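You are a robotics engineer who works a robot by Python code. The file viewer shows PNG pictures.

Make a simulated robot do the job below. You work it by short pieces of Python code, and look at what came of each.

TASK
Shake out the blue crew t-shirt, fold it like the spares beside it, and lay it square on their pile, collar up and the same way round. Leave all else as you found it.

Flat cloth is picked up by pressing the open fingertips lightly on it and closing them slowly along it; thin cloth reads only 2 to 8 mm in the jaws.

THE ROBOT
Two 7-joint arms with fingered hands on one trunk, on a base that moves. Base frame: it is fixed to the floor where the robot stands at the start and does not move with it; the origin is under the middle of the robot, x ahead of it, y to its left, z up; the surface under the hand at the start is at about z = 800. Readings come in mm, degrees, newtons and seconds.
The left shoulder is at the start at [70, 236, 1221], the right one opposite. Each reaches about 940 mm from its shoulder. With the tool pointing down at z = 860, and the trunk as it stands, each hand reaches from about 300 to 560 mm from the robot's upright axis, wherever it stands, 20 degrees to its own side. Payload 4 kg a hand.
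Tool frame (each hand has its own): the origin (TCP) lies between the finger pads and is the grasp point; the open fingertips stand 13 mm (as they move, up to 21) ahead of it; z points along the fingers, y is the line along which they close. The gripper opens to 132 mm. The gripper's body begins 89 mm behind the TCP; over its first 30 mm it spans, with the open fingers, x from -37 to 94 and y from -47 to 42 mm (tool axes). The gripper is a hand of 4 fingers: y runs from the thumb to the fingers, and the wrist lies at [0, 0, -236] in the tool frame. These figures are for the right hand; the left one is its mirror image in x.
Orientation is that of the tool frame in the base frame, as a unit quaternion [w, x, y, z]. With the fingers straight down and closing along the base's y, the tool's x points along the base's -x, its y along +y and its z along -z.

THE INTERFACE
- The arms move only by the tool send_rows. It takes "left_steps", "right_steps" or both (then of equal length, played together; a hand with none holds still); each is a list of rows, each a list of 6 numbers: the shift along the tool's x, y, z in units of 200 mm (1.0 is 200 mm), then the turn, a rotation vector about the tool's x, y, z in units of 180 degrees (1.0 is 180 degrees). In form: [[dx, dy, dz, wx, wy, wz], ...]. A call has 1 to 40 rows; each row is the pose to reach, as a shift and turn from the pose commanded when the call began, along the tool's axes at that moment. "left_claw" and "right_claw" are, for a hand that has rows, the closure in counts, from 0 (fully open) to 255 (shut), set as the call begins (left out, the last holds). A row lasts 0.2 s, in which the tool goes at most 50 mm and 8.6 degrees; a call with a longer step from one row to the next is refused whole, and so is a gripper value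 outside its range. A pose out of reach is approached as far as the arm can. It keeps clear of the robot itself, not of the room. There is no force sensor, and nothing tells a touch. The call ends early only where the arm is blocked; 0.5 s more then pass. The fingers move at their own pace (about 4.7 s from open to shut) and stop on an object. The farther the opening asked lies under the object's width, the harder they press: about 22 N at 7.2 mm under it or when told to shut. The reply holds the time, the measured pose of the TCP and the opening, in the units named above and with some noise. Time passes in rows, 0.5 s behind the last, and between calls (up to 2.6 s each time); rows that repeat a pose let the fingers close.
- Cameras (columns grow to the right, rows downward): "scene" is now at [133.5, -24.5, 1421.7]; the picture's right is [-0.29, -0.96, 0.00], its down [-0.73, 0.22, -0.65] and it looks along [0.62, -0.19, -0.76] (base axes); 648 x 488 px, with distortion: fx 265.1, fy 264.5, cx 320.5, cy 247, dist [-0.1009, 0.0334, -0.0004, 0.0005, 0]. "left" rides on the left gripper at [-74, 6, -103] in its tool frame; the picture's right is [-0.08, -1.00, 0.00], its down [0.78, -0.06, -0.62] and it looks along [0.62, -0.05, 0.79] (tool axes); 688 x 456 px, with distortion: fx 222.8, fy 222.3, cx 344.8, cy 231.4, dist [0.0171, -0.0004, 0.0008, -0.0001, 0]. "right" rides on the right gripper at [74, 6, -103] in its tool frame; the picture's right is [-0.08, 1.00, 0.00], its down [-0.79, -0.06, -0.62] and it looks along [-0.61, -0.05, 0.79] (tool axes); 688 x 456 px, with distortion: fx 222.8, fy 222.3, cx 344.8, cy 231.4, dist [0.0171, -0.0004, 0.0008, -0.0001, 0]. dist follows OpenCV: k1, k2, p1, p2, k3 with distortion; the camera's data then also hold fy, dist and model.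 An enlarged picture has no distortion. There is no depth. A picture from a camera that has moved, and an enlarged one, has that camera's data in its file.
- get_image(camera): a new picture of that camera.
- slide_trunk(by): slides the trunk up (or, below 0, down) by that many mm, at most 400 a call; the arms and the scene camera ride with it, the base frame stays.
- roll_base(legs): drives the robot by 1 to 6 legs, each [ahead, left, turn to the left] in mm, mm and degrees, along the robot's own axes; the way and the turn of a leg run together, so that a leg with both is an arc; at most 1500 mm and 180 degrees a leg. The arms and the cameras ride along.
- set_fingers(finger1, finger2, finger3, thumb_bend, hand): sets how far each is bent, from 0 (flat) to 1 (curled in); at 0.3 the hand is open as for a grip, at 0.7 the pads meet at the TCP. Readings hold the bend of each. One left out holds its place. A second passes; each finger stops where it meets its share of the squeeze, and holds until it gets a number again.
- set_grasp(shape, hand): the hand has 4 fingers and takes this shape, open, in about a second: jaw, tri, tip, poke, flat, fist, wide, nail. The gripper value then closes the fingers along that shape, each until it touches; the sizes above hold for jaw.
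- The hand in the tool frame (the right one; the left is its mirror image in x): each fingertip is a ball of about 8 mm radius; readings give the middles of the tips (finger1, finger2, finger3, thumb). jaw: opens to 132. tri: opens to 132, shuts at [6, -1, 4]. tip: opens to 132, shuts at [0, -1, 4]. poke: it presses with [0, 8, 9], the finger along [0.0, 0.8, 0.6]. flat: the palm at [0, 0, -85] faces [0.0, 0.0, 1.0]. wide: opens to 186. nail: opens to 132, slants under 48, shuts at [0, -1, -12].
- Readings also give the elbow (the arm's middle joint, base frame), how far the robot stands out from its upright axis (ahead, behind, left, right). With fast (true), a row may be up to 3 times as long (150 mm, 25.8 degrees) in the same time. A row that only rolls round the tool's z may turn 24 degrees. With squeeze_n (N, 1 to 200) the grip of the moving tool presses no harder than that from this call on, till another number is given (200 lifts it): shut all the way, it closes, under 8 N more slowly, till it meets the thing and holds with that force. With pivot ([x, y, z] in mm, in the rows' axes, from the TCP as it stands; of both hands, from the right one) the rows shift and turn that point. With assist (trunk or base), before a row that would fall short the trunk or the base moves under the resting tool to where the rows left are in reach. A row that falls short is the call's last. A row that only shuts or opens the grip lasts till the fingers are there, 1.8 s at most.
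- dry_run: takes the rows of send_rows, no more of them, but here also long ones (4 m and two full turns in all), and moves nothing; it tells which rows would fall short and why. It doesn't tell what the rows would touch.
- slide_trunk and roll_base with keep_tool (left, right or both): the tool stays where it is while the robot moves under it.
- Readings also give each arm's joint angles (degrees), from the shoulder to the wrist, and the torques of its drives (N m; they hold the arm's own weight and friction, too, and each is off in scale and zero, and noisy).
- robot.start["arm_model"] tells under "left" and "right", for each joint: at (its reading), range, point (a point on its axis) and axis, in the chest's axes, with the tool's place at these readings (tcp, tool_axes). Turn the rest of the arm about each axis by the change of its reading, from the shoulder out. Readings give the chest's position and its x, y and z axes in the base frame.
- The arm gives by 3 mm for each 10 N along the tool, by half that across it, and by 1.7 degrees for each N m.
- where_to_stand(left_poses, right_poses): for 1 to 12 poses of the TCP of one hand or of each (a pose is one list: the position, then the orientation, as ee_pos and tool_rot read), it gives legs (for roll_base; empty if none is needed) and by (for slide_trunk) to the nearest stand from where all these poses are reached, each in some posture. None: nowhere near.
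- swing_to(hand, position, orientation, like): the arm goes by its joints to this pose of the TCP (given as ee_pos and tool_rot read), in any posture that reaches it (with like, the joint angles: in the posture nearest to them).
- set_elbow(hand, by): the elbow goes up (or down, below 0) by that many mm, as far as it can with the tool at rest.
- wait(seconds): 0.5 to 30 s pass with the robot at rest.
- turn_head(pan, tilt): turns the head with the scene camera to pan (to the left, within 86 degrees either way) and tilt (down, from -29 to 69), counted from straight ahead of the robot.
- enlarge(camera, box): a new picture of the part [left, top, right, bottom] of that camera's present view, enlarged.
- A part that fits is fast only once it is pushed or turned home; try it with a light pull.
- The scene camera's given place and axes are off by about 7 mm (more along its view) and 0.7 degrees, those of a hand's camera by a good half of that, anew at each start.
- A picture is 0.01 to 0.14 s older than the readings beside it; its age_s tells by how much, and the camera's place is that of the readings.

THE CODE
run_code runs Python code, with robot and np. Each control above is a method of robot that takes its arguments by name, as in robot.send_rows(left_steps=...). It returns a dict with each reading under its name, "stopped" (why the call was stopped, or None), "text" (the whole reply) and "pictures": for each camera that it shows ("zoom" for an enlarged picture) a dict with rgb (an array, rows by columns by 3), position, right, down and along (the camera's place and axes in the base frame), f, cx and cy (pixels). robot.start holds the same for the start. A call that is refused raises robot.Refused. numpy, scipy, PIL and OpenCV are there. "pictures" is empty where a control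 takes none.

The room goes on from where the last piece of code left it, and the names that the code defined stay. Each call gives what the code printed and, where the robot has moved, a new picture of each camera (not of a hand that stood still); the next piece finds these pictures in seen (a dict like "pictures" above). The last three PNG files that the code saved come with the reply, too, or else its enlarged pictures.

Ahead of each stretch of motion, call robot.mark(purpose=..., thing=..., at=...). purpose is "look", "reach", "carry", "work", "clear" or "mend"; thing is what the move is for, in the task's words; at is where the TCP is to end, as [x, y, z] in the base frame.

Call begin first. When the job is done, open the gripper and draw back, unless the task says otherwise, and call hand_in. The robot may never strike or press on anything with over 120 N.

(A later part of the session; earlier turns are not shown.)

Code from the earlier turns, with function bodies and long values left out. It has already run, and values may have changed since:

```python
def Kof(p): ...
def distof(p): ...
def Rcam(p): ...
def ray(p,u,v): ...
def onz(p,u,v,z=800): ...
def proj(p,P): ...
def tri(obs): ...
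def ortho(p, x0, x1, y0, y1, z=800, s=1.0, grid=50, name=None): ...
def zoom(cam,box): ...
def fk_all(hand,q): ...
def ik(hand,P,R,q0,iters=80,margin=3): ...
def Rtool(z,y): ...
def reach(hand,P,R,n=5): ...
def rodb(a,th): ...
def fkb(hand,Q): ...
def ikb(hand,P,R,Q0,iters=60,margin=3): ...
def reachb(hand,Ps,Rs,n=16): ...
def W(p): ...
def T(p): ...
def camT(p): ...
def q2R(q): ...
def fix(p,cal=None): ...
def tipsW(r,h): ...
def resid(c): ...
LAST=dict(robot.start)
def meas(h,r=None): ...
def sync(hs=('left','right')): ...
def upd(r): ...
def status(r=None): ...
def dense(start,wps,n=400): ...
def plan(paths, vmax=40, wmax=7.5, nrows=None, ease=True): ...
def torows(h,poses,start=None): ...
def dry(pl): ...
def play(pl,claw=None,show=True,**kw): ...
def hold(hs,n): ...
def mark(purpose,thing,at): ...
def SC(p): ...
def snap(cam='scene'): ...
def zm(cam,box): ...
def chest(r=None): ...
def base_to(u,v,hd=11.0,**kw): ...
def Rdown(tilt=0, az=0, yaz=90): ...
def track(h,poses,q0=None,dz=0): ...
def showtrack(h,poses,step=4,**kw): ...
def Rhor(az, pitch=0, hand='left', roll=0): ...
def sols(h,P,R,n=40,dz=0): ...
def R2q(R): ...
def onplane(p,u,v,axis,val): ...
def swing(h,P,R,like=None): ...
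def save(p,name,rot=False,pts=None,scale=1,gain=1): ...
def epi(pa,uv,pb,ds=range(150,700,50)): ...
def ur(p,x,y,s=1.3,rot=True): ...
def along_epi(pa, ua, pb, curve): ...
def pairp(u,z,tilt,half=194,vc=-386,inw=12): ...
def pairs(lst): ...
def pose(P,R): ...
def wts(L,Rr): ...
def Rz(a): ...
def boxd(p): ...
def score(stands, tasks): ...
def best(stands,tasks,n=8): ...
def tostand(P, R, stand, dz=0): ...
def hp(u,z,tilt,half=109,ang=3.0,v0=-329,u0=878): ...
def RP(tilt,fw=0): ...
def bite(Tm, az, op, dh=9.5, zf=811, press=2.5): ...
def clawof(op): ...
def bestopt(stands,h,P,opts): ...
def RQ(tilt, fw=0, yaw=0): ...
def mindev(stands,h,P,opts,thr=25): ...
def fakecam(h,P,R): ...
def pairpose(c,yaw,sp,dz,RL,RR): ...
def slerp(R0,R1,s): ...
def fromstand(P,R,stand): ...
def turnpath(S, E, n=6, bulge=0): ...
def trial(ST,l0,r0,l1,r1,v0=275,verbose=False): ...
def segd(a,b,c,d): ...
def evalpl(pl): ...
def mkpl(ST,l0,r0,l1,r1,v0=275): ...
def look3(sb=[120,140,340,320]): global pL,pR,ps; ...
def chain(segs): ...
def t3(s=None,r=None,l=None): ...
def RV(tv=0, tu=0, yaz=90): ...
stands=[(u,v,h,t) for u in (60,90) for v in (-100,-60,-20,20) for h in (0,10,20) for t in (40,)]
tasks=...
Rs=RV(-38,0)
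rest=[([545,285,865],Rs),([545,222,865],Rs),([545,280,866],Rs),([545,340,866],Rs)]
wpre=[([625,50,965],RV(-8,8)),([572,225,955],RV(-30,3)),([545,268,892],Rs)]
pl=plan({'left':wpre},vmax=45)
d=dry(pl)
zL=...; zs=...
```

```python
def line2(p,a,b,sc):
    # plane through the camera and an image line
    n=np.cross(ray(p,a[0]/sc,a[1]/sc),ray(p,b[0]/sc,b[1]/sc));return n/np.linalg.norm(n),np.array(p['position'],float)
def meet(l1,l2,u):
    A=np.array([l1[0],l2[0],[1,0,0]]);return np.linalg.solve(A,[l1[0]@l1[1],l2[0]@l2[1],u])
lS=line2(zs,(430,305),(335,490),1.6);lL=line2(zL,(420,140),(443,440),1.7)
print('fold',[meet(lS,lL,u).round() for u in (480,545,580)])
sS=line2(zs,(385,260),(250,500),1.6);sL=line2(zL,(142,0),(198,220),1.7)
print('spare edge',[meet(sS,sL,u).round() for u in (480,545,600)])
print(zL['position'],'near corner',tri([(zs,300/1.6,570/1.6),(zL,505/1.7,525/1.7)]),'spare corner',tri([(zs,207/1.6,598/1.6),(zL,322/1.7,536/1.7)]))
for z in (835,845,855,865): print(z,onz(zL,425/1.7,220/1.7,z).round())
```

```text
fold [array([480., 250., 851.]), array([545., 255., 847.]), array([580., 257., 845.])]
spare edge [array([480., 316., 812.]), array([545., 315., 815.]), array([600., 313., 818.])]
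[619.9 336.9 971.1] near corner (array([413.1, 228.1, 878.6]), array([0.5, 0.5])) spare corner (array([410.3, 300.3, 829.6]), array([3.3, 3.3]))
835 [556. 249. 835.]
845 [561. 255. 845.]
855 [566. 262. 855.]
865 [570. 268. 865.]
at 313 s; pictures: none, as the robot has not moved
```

```python
R1=RV(-18,0);P1=np.array([545,240,859.])
pl=plan({'left':[([545,250,878],RV(-24,0)),(P1,R1)]},vmax=9,wmax=4);d=dry(pl);print(len(pl['left']))
if 'every row is in reach' in d['text']:
    mark('reach','fold of the folded t-shirt',P1)
    play(pl,claw={'left':clawof(38)});print(LAST['left_fingertips'],[T(x).round() for x in tipsW(LAST,'left')])
    zs=zm('scene',[140,180,300,315]);save(zs,'s.png',gain=1.25,scale=1.6)
    zL=zm('left',[190,80,520,360]);save(zL,'l.png',gain=1.4,scale=1.7)
```

```text
every row is in reach
left fingertips at the last pose, as now bent (base frame): [[504.0, 382.0, 842.0], [482.0, 378.0, 842.0], [459.0, 374.0, 842.0], [497.0, 297.0, 869.0]]
8
t 315.3 stopped None base [96.9, -173.5, 21.2] chestT [  64.2 -187.1 1259. ]
left P [545.5 239.5 861.1] cmd [545. 240. 859.] z [0.0, -0.31, -0.95] y [-0.0, 0.95, -0.31] open 37.0 q [101.1, 51.3, -127.0, 83.4, -54.6, 26.4, -155.1]
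right P [ 414.7 -135.   950. ] cmd [ 415. -135.  950.] z [0.09, 0.15, -0.98] y [0.06, 0.99, 0.16] open 52.4 q [104.7, 17.2, -103.8, 132.5, -69.3, -5.1, 128.0]
[[-22.9, 26.9, 4.9], [0.8, 26.7, 5.8], [23.4, 27.6, 5.6], [-0.2, -28.0, 3.8]] [array([568., 264., 848.]), array([545., 263., 847.]), array([522., 264., 847.]), array([546., 212., 866.])]
at 315 s; pictures: scene, left, s.png, l.png
```

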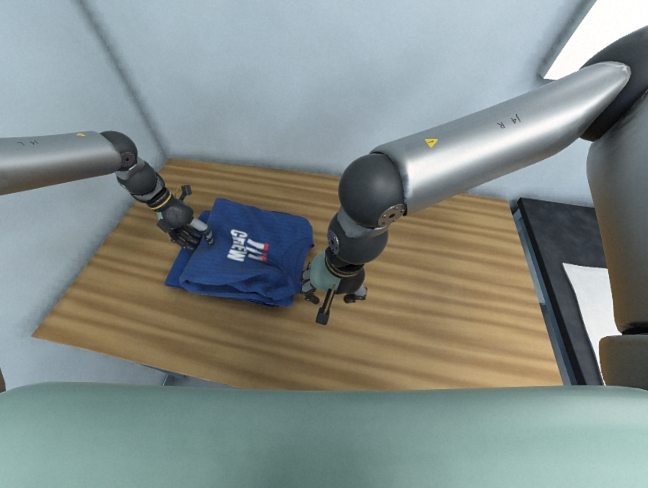

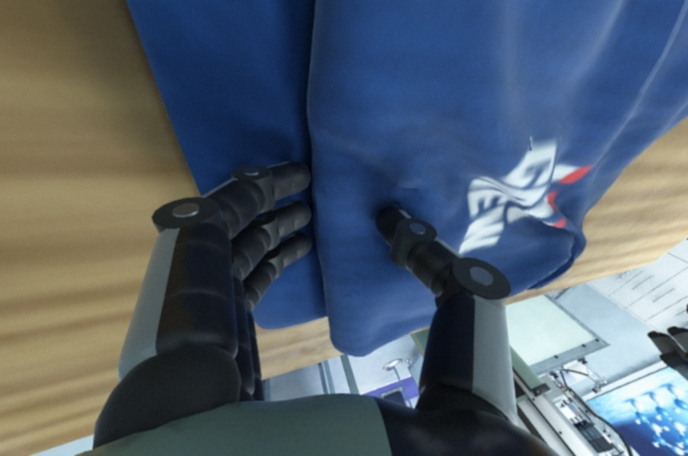

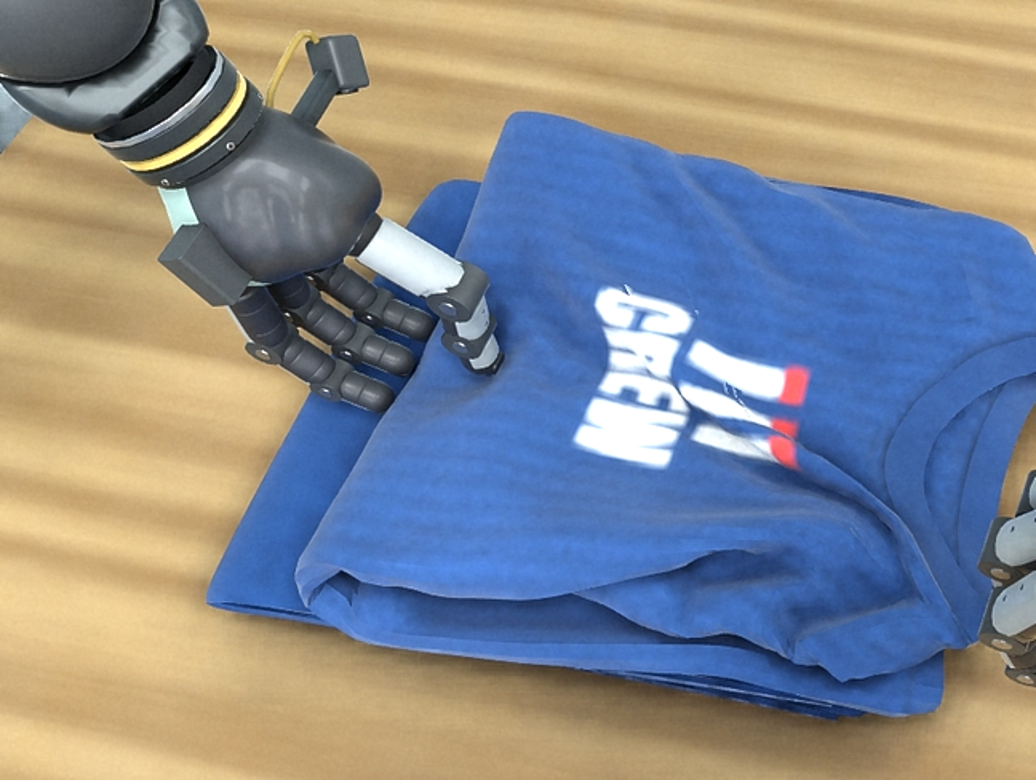

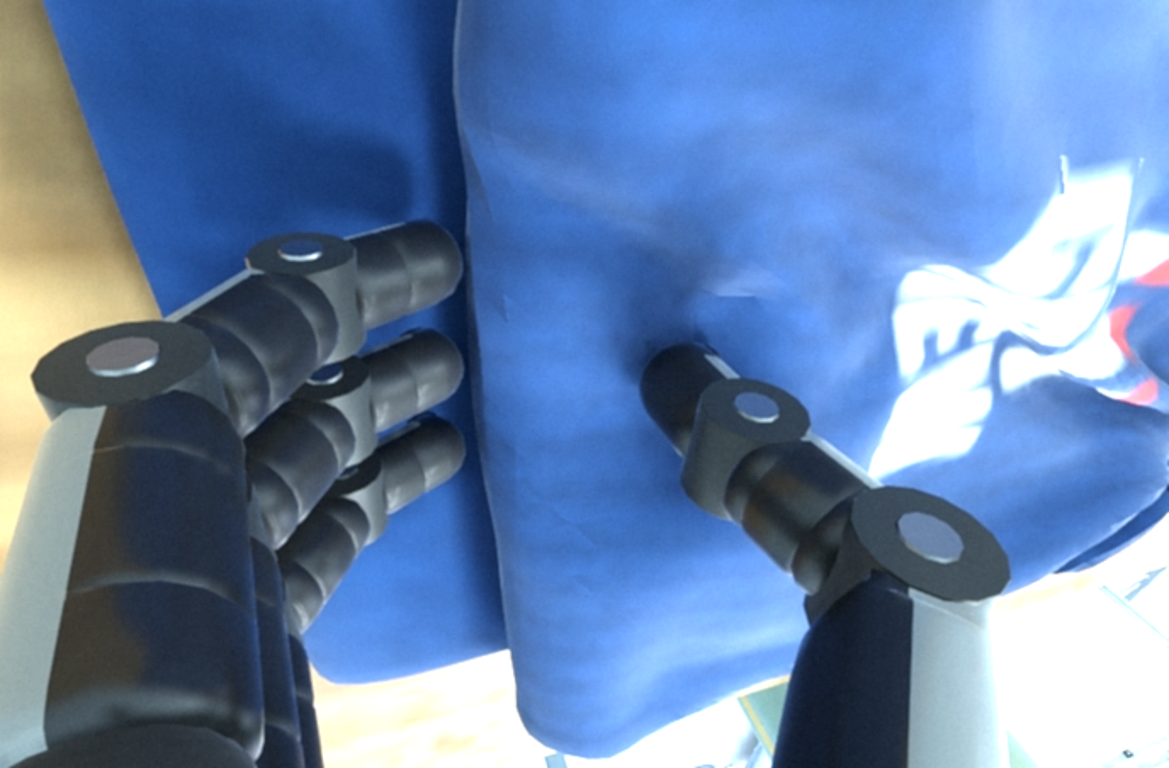

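```python
mark('work','fold of the folded t-shirt',P1+[0,4,8])
P2=P1+[0,-3,3.5]
pl={'left':[(P2,R1)]*7+plan({'left':[(P2+[0,6,5],RV(-22,0))]},vmax=5,wmax=3)['left'][-2:]}
play(pl,claw={'left':249});print(LAST['left_fingertips'],[T(x).round() for x in tipsW(LAST,'left')])
zs=zm('scene',[140,180,320,315]);save(zs,'s.png',gain=1.25,scale=1.6)
zL=zm('left',[190,80,520,360]);save(zL,'l.png',gain=1.4,scale=1.7)
```

```text
t 317.6 stopped None base [96.9, -173.6, 21.2] chestT [  64.3 -186.7 1258.9]
left P [545.  243.2 868. ] cmd [545.  243.  867.5] z [0.0, -0.38, -0.93] y [-0.0, 0.93, -0.38] open 3.3 q [100.9, 52.4, -126.7, 81.2, -54.3, 31.1, -157.5]
right P [ 414.6 -134.8  950. ] cmd [ 415. -135.  950.] z [0.09, 0.15, -0.98] y [0.06, 0.99, 0.16] open 52.4 q [104.7, 17.3, -103.8, 132.5, -69.3, -5.1, 128.0]
[[-23.1, 6.1, 4.3], [-0.1, 11.0, 6.1], [23.1, 4.9, 4.8], [-0.2, -8.4, 2.2]] [array([568., 247., 862.]), array([545., 251., 858.]), array([522., 246., 862.]), array([545., 235., 869.])]
at 318 s; pictures: scene, left, s.png, l.png
```

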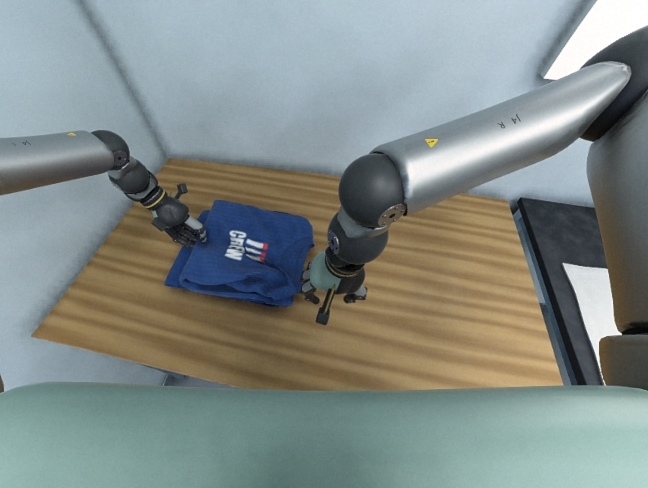

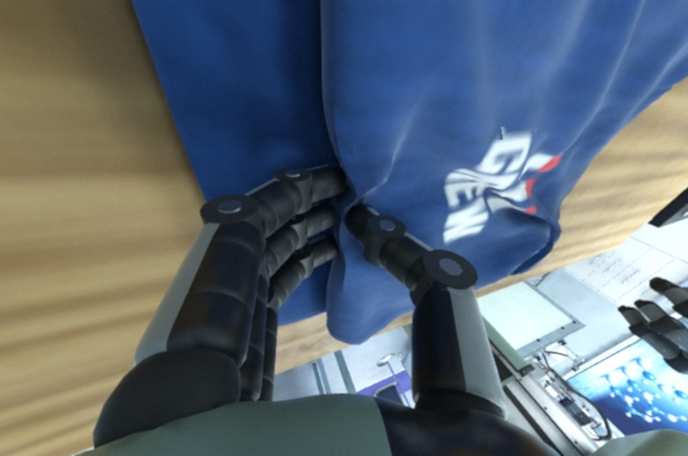

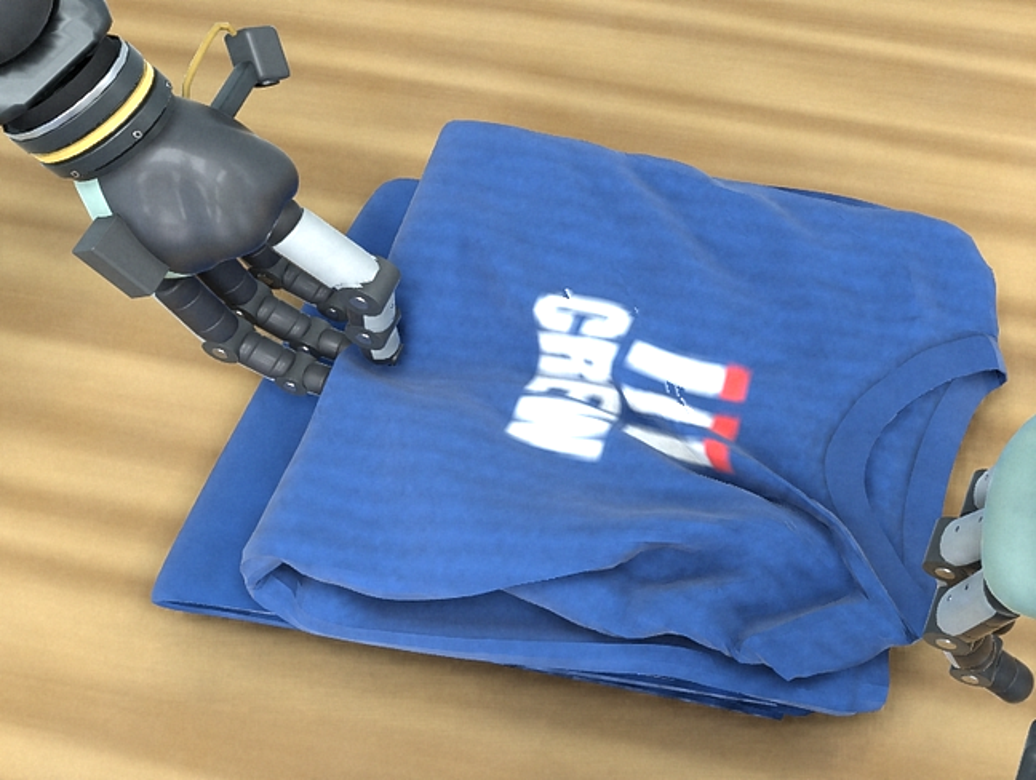

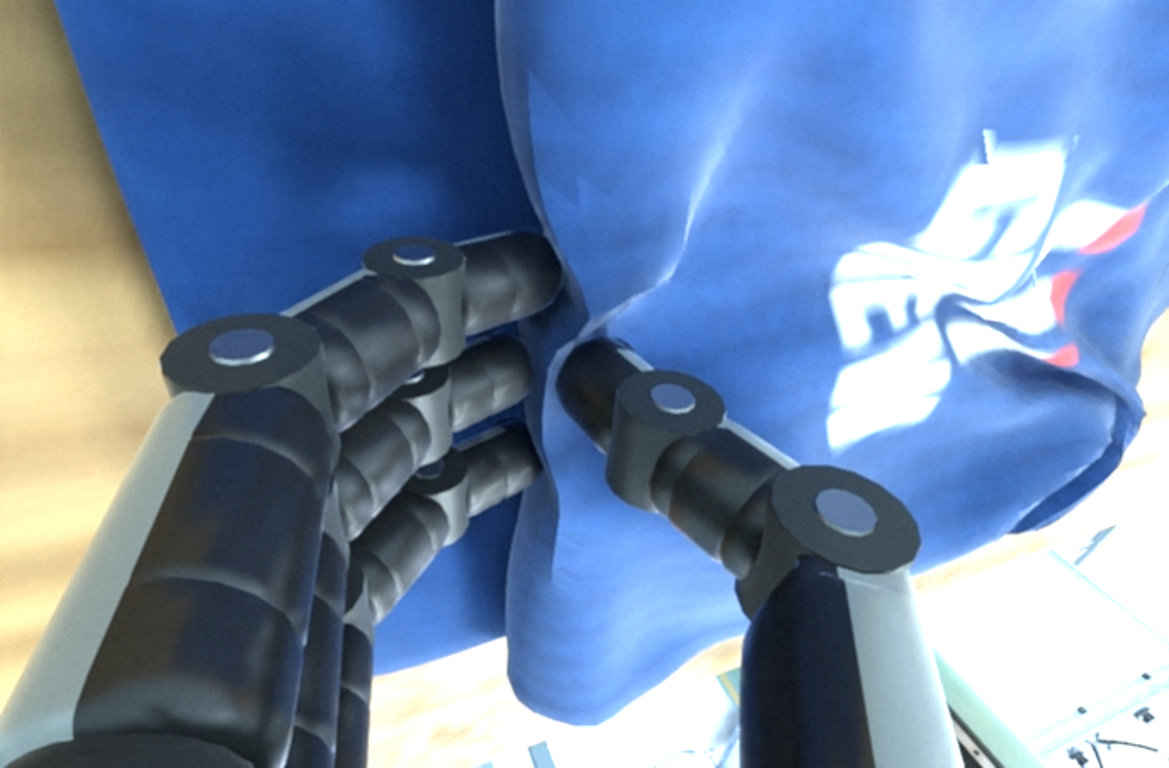

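```python
P3=np.array([545,295,868.])
pl=plan({'left':[(P3,RV(-32,0))]},vmax=8,wmax=3);d=dry(pl)
def lookS():
    global zs
    zs=zm('scene',[145,185,325,320]);save(zs,'s.png',gain=1.25,scale=1.8)
    ortho(zs,380,760,-110,370,z=852,s=2,name='o3.png')
if 'every row is in reach' in d['text']:
    mark('carry','folded blue crew t-shirt',P3)
    play(pl);print(LAST['left_fingertips'])
    zR=zm('right',[388,30,688,330]);save(zR,'r.png',gain=1.4,scale=1.4)
    lookS()
```

```text
every row is in reach
left fingertips at the last pose, as now bent (base frame): [[501.0, 401.0, 861.0], [478.0, 399.0, 858.0], [455.0, 392.0, 861.0], [481.0, 383.0, 871.0]]
t 320.4 stopped None base [96.9, -173.5, 21.2] chestT [  64.3 -186.5 1258.9]
left P [545.6 294.8 868.7] cmd [545. 295. 868.] z [0.0, -0.53, -0.85] y [-0.0, 0.85, -0.53] open 3.5 q [97.4, 50.3, -131.0, 63.5, -53.3, 50.8, -169.5]
right P [ 414.6 -134.8  950.1] cmd [ 415. -135.  950.] z [0.09, 0.15, -0.98] y [0.06, 0.99, 0.16] open 52.4 q [104.7, 17.3, -103.8, 132.5, -69.3, -5.1, 128.0]
[[-22.9, 9.1, 5.2], [-0.3, 9.8, 5.1], [22.8, 8.9, 5.6], [0.3, -10.4, 4.2]]
at 320 s; pictures: scene, left, r.png, s.png, o3.png
```

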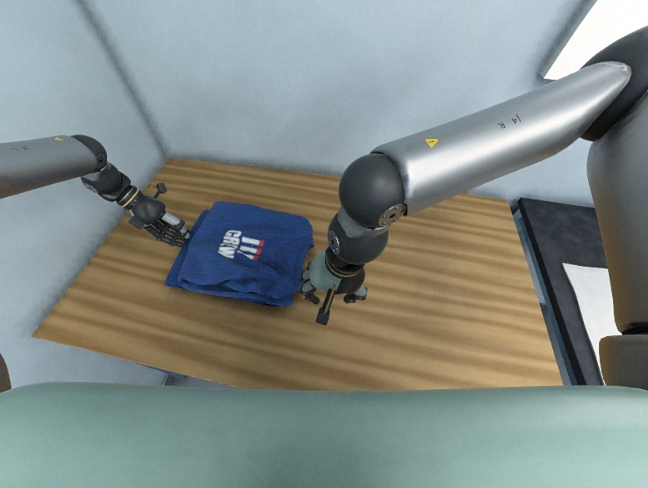

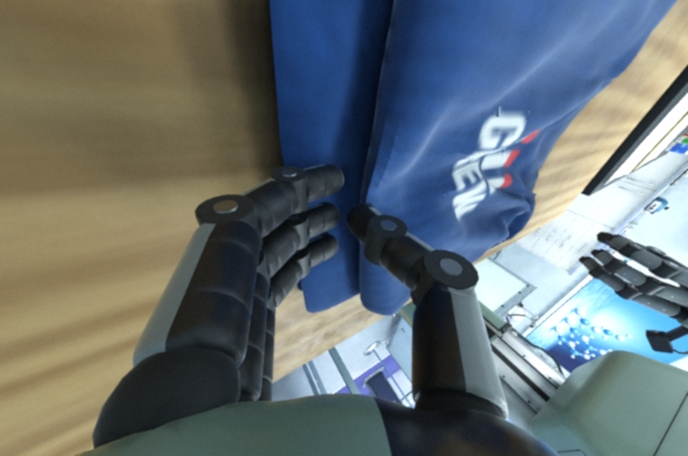

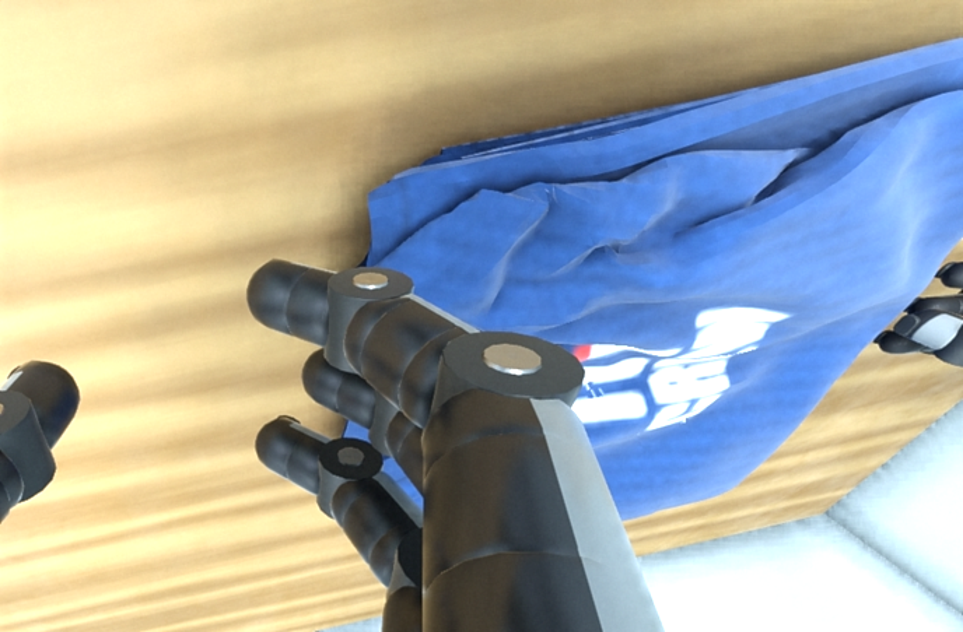

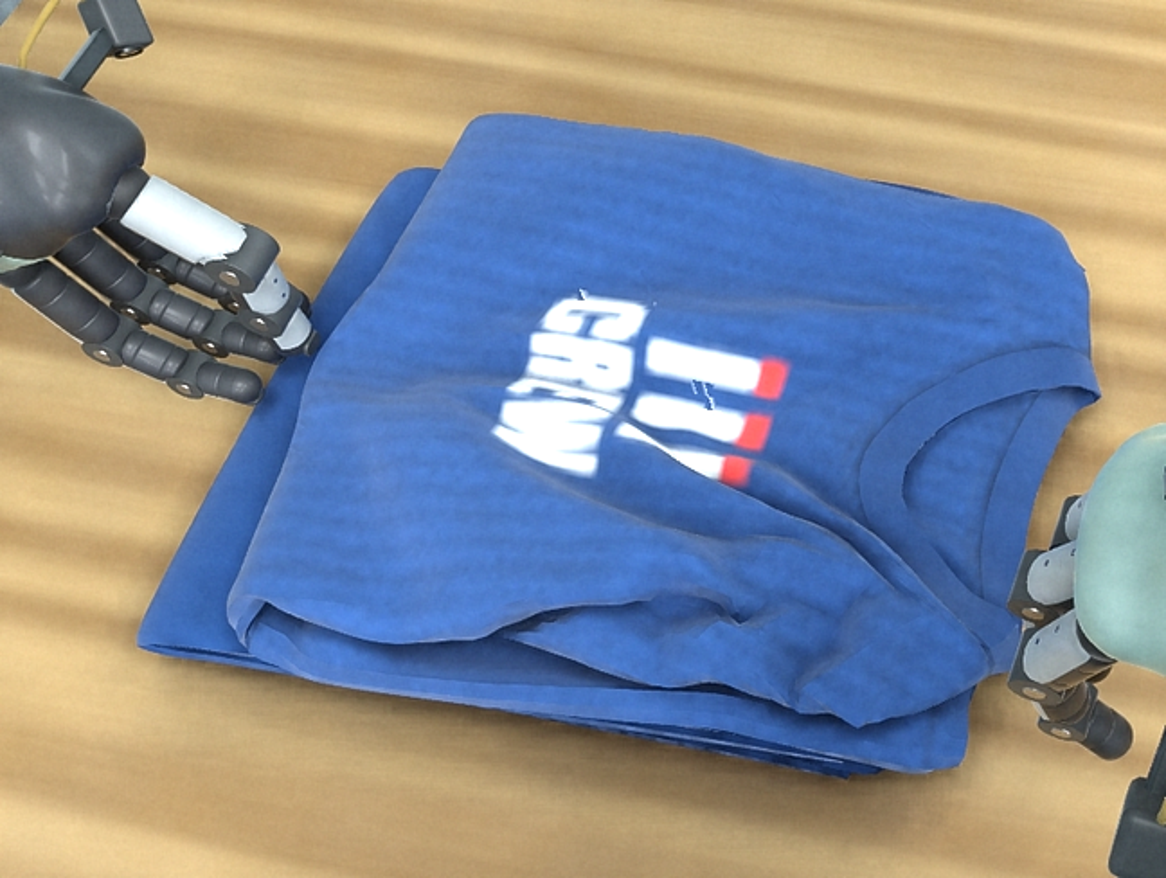

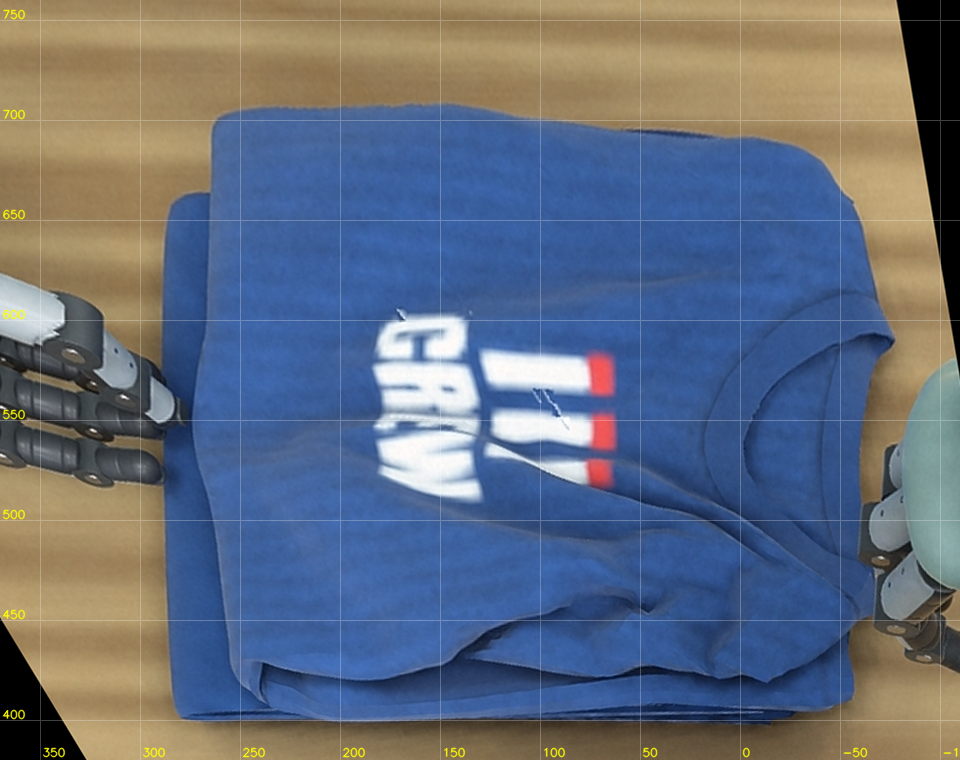

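```python
stands=[(u,v,h,t) for u in (20,60) for v in (-110,-70,-30,10) for h in (5,15,25) for t in (40,)]
opts=[(tv,tu) for tv in (-10,0,8,15) for tu in (10,25,40)]
res={}
for o in opts:
    res[o]=score(stands,{'right':[([432,232,862],RV(*o)),([432,305,866],RV(*o))]})[0]
scl=score(stands,{'left':[([662,250,862],RV(-18,8)),([662,320,866],RV(-28,8))]})[0]
for i,s in enumerate(stands): print(s,round(scl[i]),[(o,round(res[o][i])) for o in opts if res[o][i]>10])
```

```text
(20, -110, 5, 40) 14 []
(20, -110, 15, 40) -19 []
(20, -110, 25, 40) -99 [((8, 40), 63), ((15, 10), 77), ((15, 25), 88), ((15, 40), 84)]
(20, -70, 5, 40) 31 []
(20, -70, 15, 40) -5 [((15, 40), 91)]
(20, -70, 25, 40) -99 [((0, 40), 73), ((8, 10), 89), ((8, 40), 99), ((15, 10), 99), ((15, 25), 99), ((15, 40), 99)]
(20, -30, 5, 40) 46 [((15, 40), 69)]
(20, -30, 15, 40) 9 [((8, 40), 93), ((15, 10), 99), ((15, 25), 99), ((15, 40), 96)]
(20, -30, 25, 40) -99 [((0, 10), 96), ((8, 10), 99), ((8, 25), 99), ((8, 40), 92), ((15, 10), 99), ((15, 25), 99), ((15, 40), 90)]
(20, 10, 5, 40) 58 [((8, 40), 66), ((15, 10), 99), ((15, 40), 65)]
(20, 10, 15, 40) 21 [((0, 40), 88), ((8, 10), 99), ((8, 40), 76), ((15, 10), 99), ((15, 25), 99), ((15, 40), 86)]
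(20, 10, 25, 40) -20 [((0, 10), 99), ((0, 25), 99), ((8, 10), 99), ((8, 25), 99), ((8, 40), 75), ((15, 10), 99), ((15, 25), 99), ((15, 40), 83)]
(60, -110, 5, 40) 47 []
(60, -110, 15, 40) 13 []
(60, -110, 25, 40) -99 [((15, 10), 89), ((15, 40), 90)]
(60, -70, 5, 40) 65 []
(60, -70, 15, 40) 30 [((15, 40), 68)]
(60, -70, 25, 40) -9 [((8, 10), 99), ((8, 40), 90), ((15, 10), 99), ((15, 25), 99), ((15, 40), 88)]
(60, -30, 5, 40) 81 []
(60, -30, 15, 40) 45 [((8, 40), 63), ((15, 10), 99), ((15, 40), 58)]
(60, -30, 25, 40) 5 [((8, 10), 99), ((8, 40), 85), ((15, 10), 99), ((15, 25), 99), ((15, 40), 70)]
(60, 10, 5, 40) 94 [((8, 40), 26), ((15, 40), 25)]
(60, 10, 15, 40) 57 [((8, 10), 99), ((8, 40), 53), ((15, 10), 99), ((15, 25), 96), ((15, 40), 47)]
(60, 10, 25, 40) 17 [((0, 10), 99), ((8, 10), 99), ((8, 25), 99), ((15, 10), 99), ((15, 25), 99), ((15, 40), 55)]
at 320 s; pictures: none, as the robot has not moved
```

```python
Rf=RV(-30,4)
pl=plan({'left':[([560,305,890],RV(-31,0)),([666,282,892],Rf)]},vmax=28);d=dry(pl);showtrack('left',pl['left'],3)
if 'every row is in reach' in d['text']:
    mark('reach','far fold corner of the folded t-shirt',[666,282,892])
    play(pl,claw={'left':clawof(46)});print(LAST['left_fingertips'],[T(x).round() for x in tipsW(LAST,'left')])
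    zs=zm('scene',[165,170,265,250]);save(zs,'s.png',gain=1.25,scale=1.6)
    zL=zm('left',[190,60,560,360]);save(zL,'l.png',gain=1.4,scale=1.7)
```

```text
every row is in reach
left fingertips at the last pose, as now bent (base frame): [[622.0, 414.0, 886.0], [599.0, 410.0, 883.0], [577.0, 404.0, 882.0], [602.0, 393.0, 895.0]]
0 [549.3 299.5 877.3] [  98.8   48.5 -133.9   61.7  -52.5   53.2 -169. ] err 0.0 0.0 elbow [ 289.5  342.2 1274.3]
3 [602.3 302.4 891.6] [  97.1   40.  -136.1   49.4  -50.1   59.9 -167.7] err 0.0 0.0 elbow [ 328.8  310.1 1270. ]
6 [666. 282. 892.] [  91.    28.3 -138.9   31.6  -43.8   69.  -162.2] err 0.0 0.0 elbow [ 374.2  256.9 1240. ]
6 [666. 282. 892.] [  91.    28.3 -138.9   31.6  -43.8   69.  -162.2] err 0.0 0.0 elbow [ 374.2  256.9 1240. ]
max err 0.1131941510352535 0.018069599777749735
t 322.8 stopped None base [96.9, -173.6, 21.2] chestT [  64.8 -186.8 1259.1]
left P [665.9 282.  892.3] cmd [666. 282. 892.] z [0.07, -0.5, -0.86] y [0.02, 0.86, -0.5] open 46.0 q [92.5, 30.1, -138.8, 35.2, -42.3, 67.5, -160.7]
right P [ 414.7 -134.9  950. ] cmd [ 415. -135.  950.] z [0.09, 0.15, -0.98] y [0.06, 0.99, 0.16] open 52.4 q [104.7, 17.2, -103.7, 132.6, -69.4, -5.1, 128.1]
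[[-22.8, 30.8, 4.5], [0.4, 30.7, 5.1], [23.2, 30.9, 4.3], [-0.4, -32.3, 4.3]] [array([690., 307., 874.]), array([666., 306., 872.]), array([644., 306., 871.]), array([666., 252., 905.])]
at 323 s; pictures: scene, left, s.png, l.png
```

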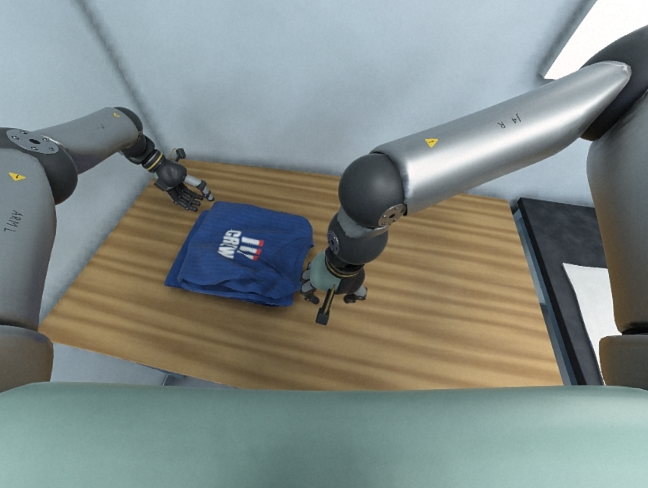

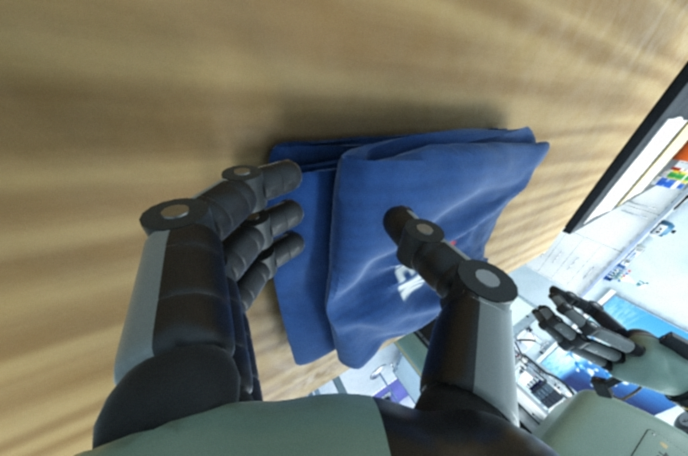

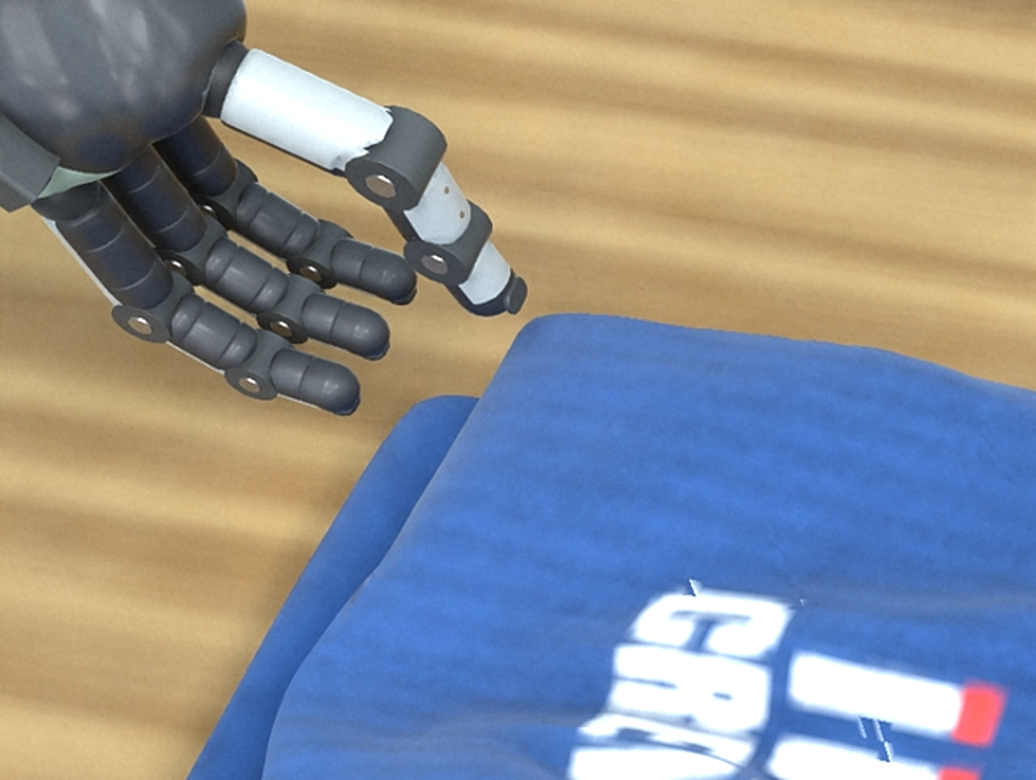

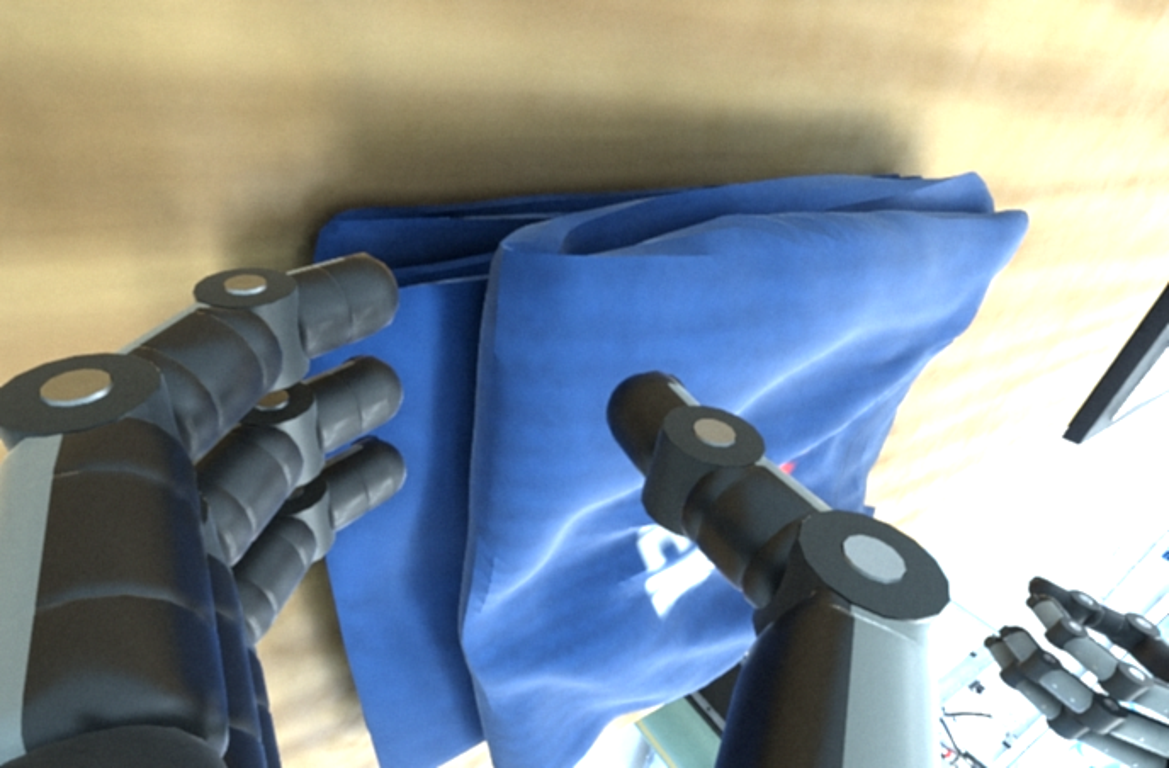

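```python
print('corner',tri([(zs,540/1.6,318/1.6),(zL,505/1.7,248/1.7)]))
lS=line2(zs,(505,355),(400,540),1.6);lL=line2(zL,(490,275),(468,540),1.7)
print('fold',[meet(lS,lL,u).round() for u in (620,660,685)])
print('spare edge',[onz(zL,a/1.7,b/1.7,835).round() for a,b in [(405,288),(485,278)]],onz(zs,440/1.6,397/1.6,833).round())
print([onz(zL,a/1.7,b/1.7,850).round().tolist() for a,b in [(560,222),(700,190),(830,176),(975,174),(993,205),(1025,213),(750,216)]])
```

```text
corner (array([693.8, 260.1, 854.8]), array([4.7, 4.7]))
fold [array([620., 267., 849.]), array([660., 266., 850.]), array([685., 265., 851.])]
spare edge [array([676., 284., 835.]), array([676., 258., 835.])] [676. 291. 833.]
[[695.0, 244.0, 850.0], [700.0, 191.0, 850.0], [702.0, 126.0, 850.0], [699.0, 17.0, 850.0], [684.0, -17.0, 850.0], [678.0, -59.0, 850.0], [691.0, 164.0, 850.0]]
at 323 s; pictures: none, as the robot has not moved
```

```python
R1=RV(-21,3);P1=np.array([664,235,864.])
pl=plan({'left':[([665,258,868],RV(-24,3)),(P1,R1)]},vmax=11,wmax=4);d=dry(pl);print(len(pl['left']))
if 'every row is in reach' in d['text']:
    mark('reach','far fold corner of the folded t-shirt',P1)
    play(pl);print([T(x).round() for x in tipsW(LAST,'left')])
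    zL=zm('left',[190,60,560,360]);save(zL,'l0.png',gain=1.4,scale=1.4)
    dz=meas('left')[0][2]-P1[2];print(dz)
    P2=P1+[0,0,max(0,dz-0.8)*1.5]
    mark('work','far fold corner of the folded t-shirt',P2)
    play({'left':[(P2,R1)]*7},claw={'left':255});print(LAST['left_fingertips'])
    zs=zm('scene',[165,170,265,250]);save(zs,'s.png',gain=1.25,scale=1.4)
    zL=zm('left',[190,60,560,360]);save(zL,'l.png',gain=1.4,scale=1.7)
```

```text
every row is in reach
left fingertips at the last pose, as now bent (base frame): [[625.0, 389.0, 850.0], [602.0, 384.0, 849.0], [580.0, 379.0, 848.0], [613.0, 326.0, 873.0]]
7
t 324.6 stopped None base [96.9, -173.6, 21.2] chestT [  65. -187. 1259.]
left P [663.5 234.6 864.7] cmd [664. 235. 864.] z [0.05, -0.36, -0.93] y [0.01, 0.93, -0.36] open 46.0 q [95.5, 31.6, -132.0, 52.1, -47.6, 45.8, -156.8]
right P [ 414.9 -134.9  949.9] cmd [ 415. -135.  950.] z [0.09, 0.15, -0.98] y [0.06, 0.99, 0.16] open 52.4 q [104.7, 17.2, -103.7, 132.5, -69.4, -5.0, 128.1]
[array([687., 262., 851.]), array([664., 261., 849.]), array([641., 262., 848.]), array([664., 203., 872.])]
0.7000000000000455
t 326.5 stopped None base [96.9, -173.5, 21.2] chestT [  64.6 -187.  1259.1]
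left P [663.3 235.2 865.2] cmd [664. 235. 864.] z [0.05, -0.36, -0.93] y [0.01, 0.93, -0.36] open 2.2 q [95.5, 31.6, -132.1, 52.0, -47.6, 45.9, -156.9]
right P [ 414.7 -134.9  950. ] cmd [ 415. -135.  950.] z [0.09, 0.15, -0.98] y [0.06, 0.99, 0.16] open 52.4 q [104.7, 17.2, -103.8, 132.5, -69.4, -5.1, 128.1]
[[-23.1, 7.9, 5.8], [0.5, 13.2, 6.0], [22.9, 8.1, 6.5], [0.3, -16.7, 5.1]]
at 327 s; pictures: scene, left, l0.png, s.png, l.png
```

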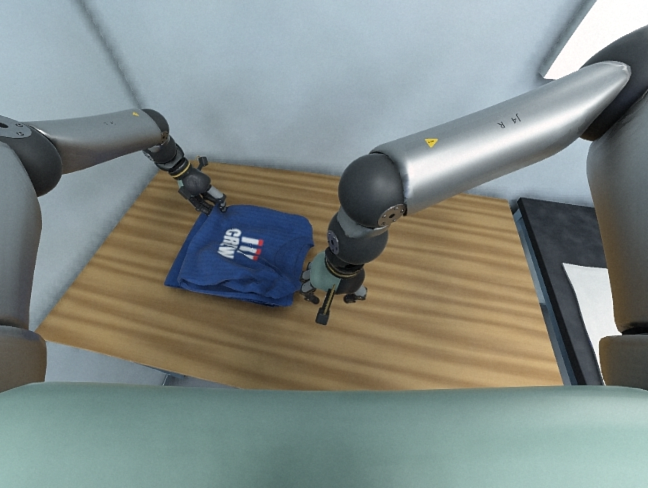

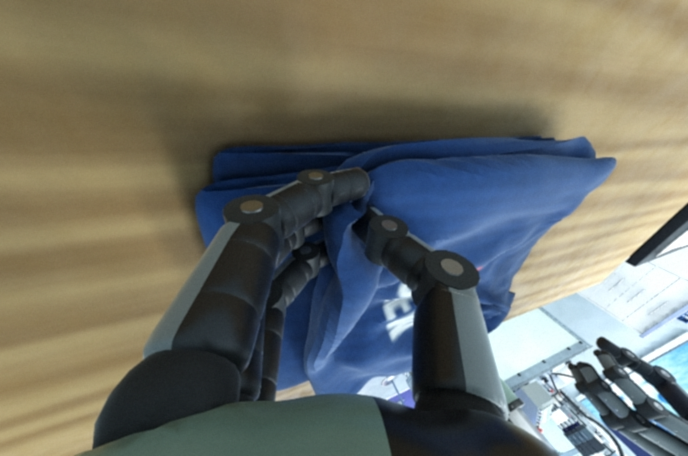

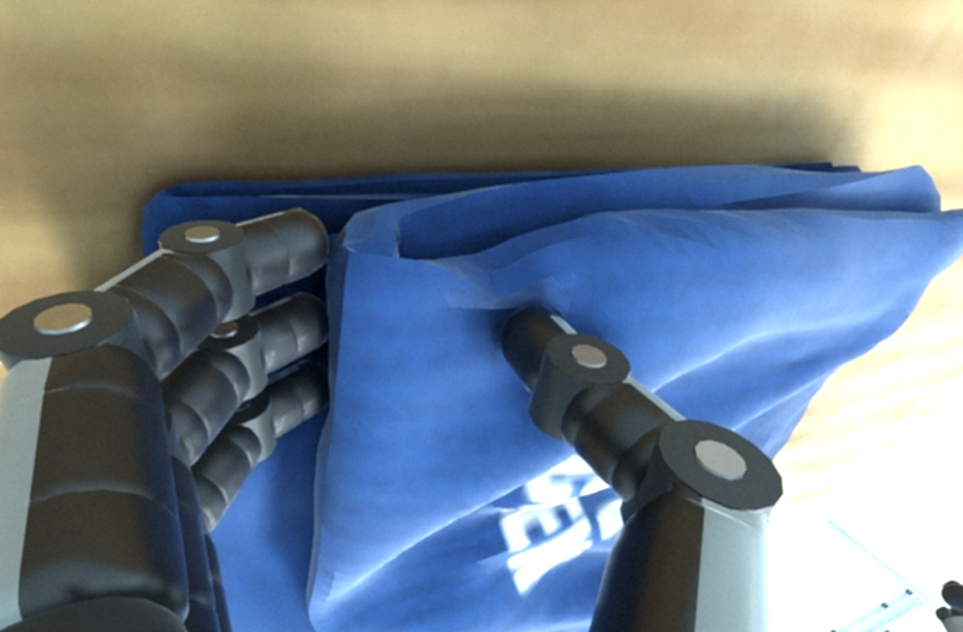

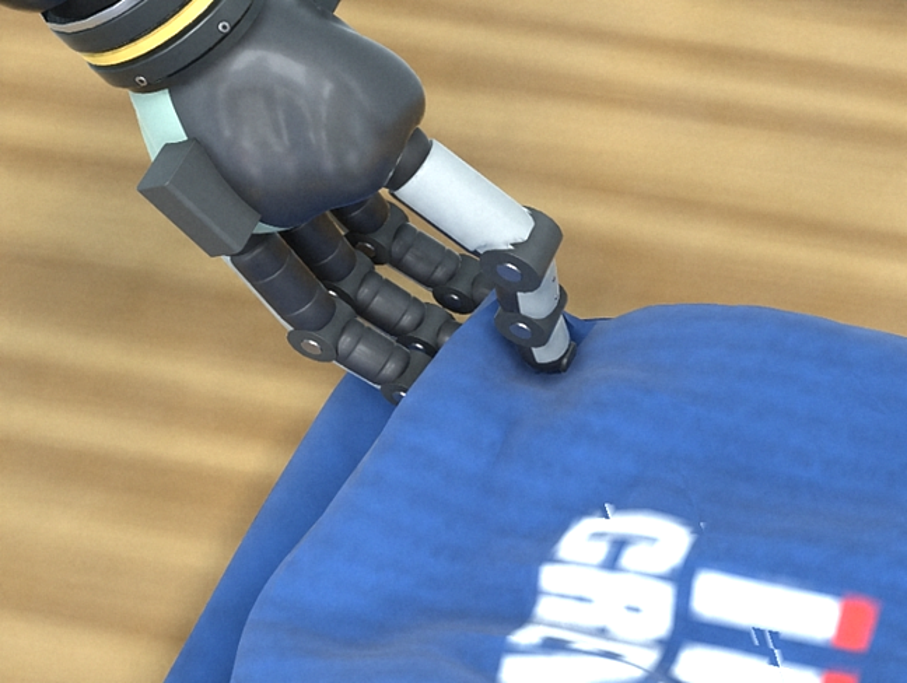

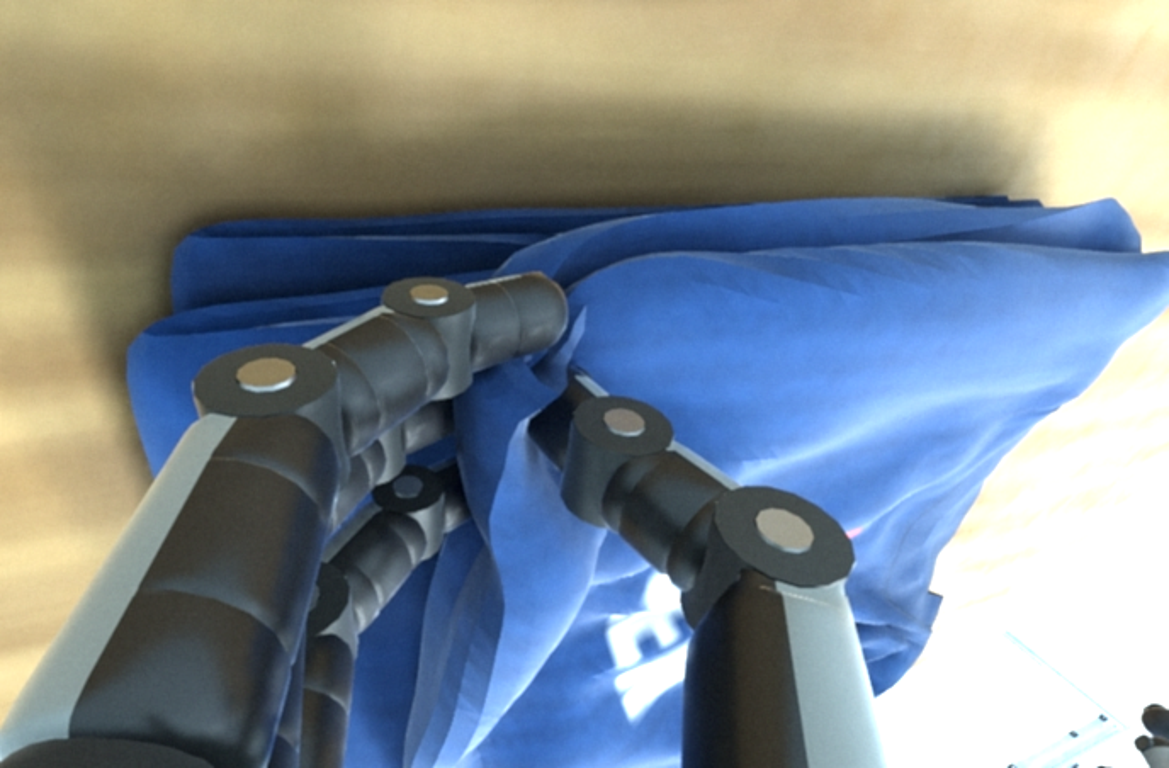

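```python
P3=np.array([662,277,870.])
pl=plan({'left':[(P3,RV(-32,4))]},vmax=8,wmax=3);d=dry(pl)
if 'every row is in reach' in d['text']:
    mark('carry','folded blue crew t-shirt',P3)
    play(pl);print(LAST['left_fingertips'])
    zL=zm('left',[190,60,640,400]);save(zL,'l.png',gain=1.4,scale=1.6)
    lookS()
```

```text
every row is in reach
left fingertips at the last pose, as now bent (base frame): [[620.0, 397.0, 876.0], [596.0, 406.0, 859.0], [575.0, 393.0, 863.0], [599.0, 386.0, 874.0]]
t 329.2 stopped None base [96.9, -173.6, 21.2] chestT [  64.8 -186.9 1259.1]
left P [661.8 277.  870.5] cmd [662. 277. 870.] z [0.07, -0.53, -0.84] y [0.02, 0.85, -0.53] open 0.0 q [89.2, 30.2, -137.7, 33.7, -39.1, 68.4, -159.7]
right P [ 414.8 -134.9  950. ] cmd [ 415. -135.  950.] z [0.09, 0.15, -0.98] y [0.06, 0.99, 0.16] open 52.4 q [104.7, 17.2, -103.7, 132.6, -69.4, -5.1, 128.1]
[[-23.1, -7.8, 0.0], [0.5, 13.2, 6.0], [23.0, 3.2, 4.7], [-0.7, -11.6, 3.5]]
at 329 s; pictures: scene, left, l.png, s.png, o3.png
```

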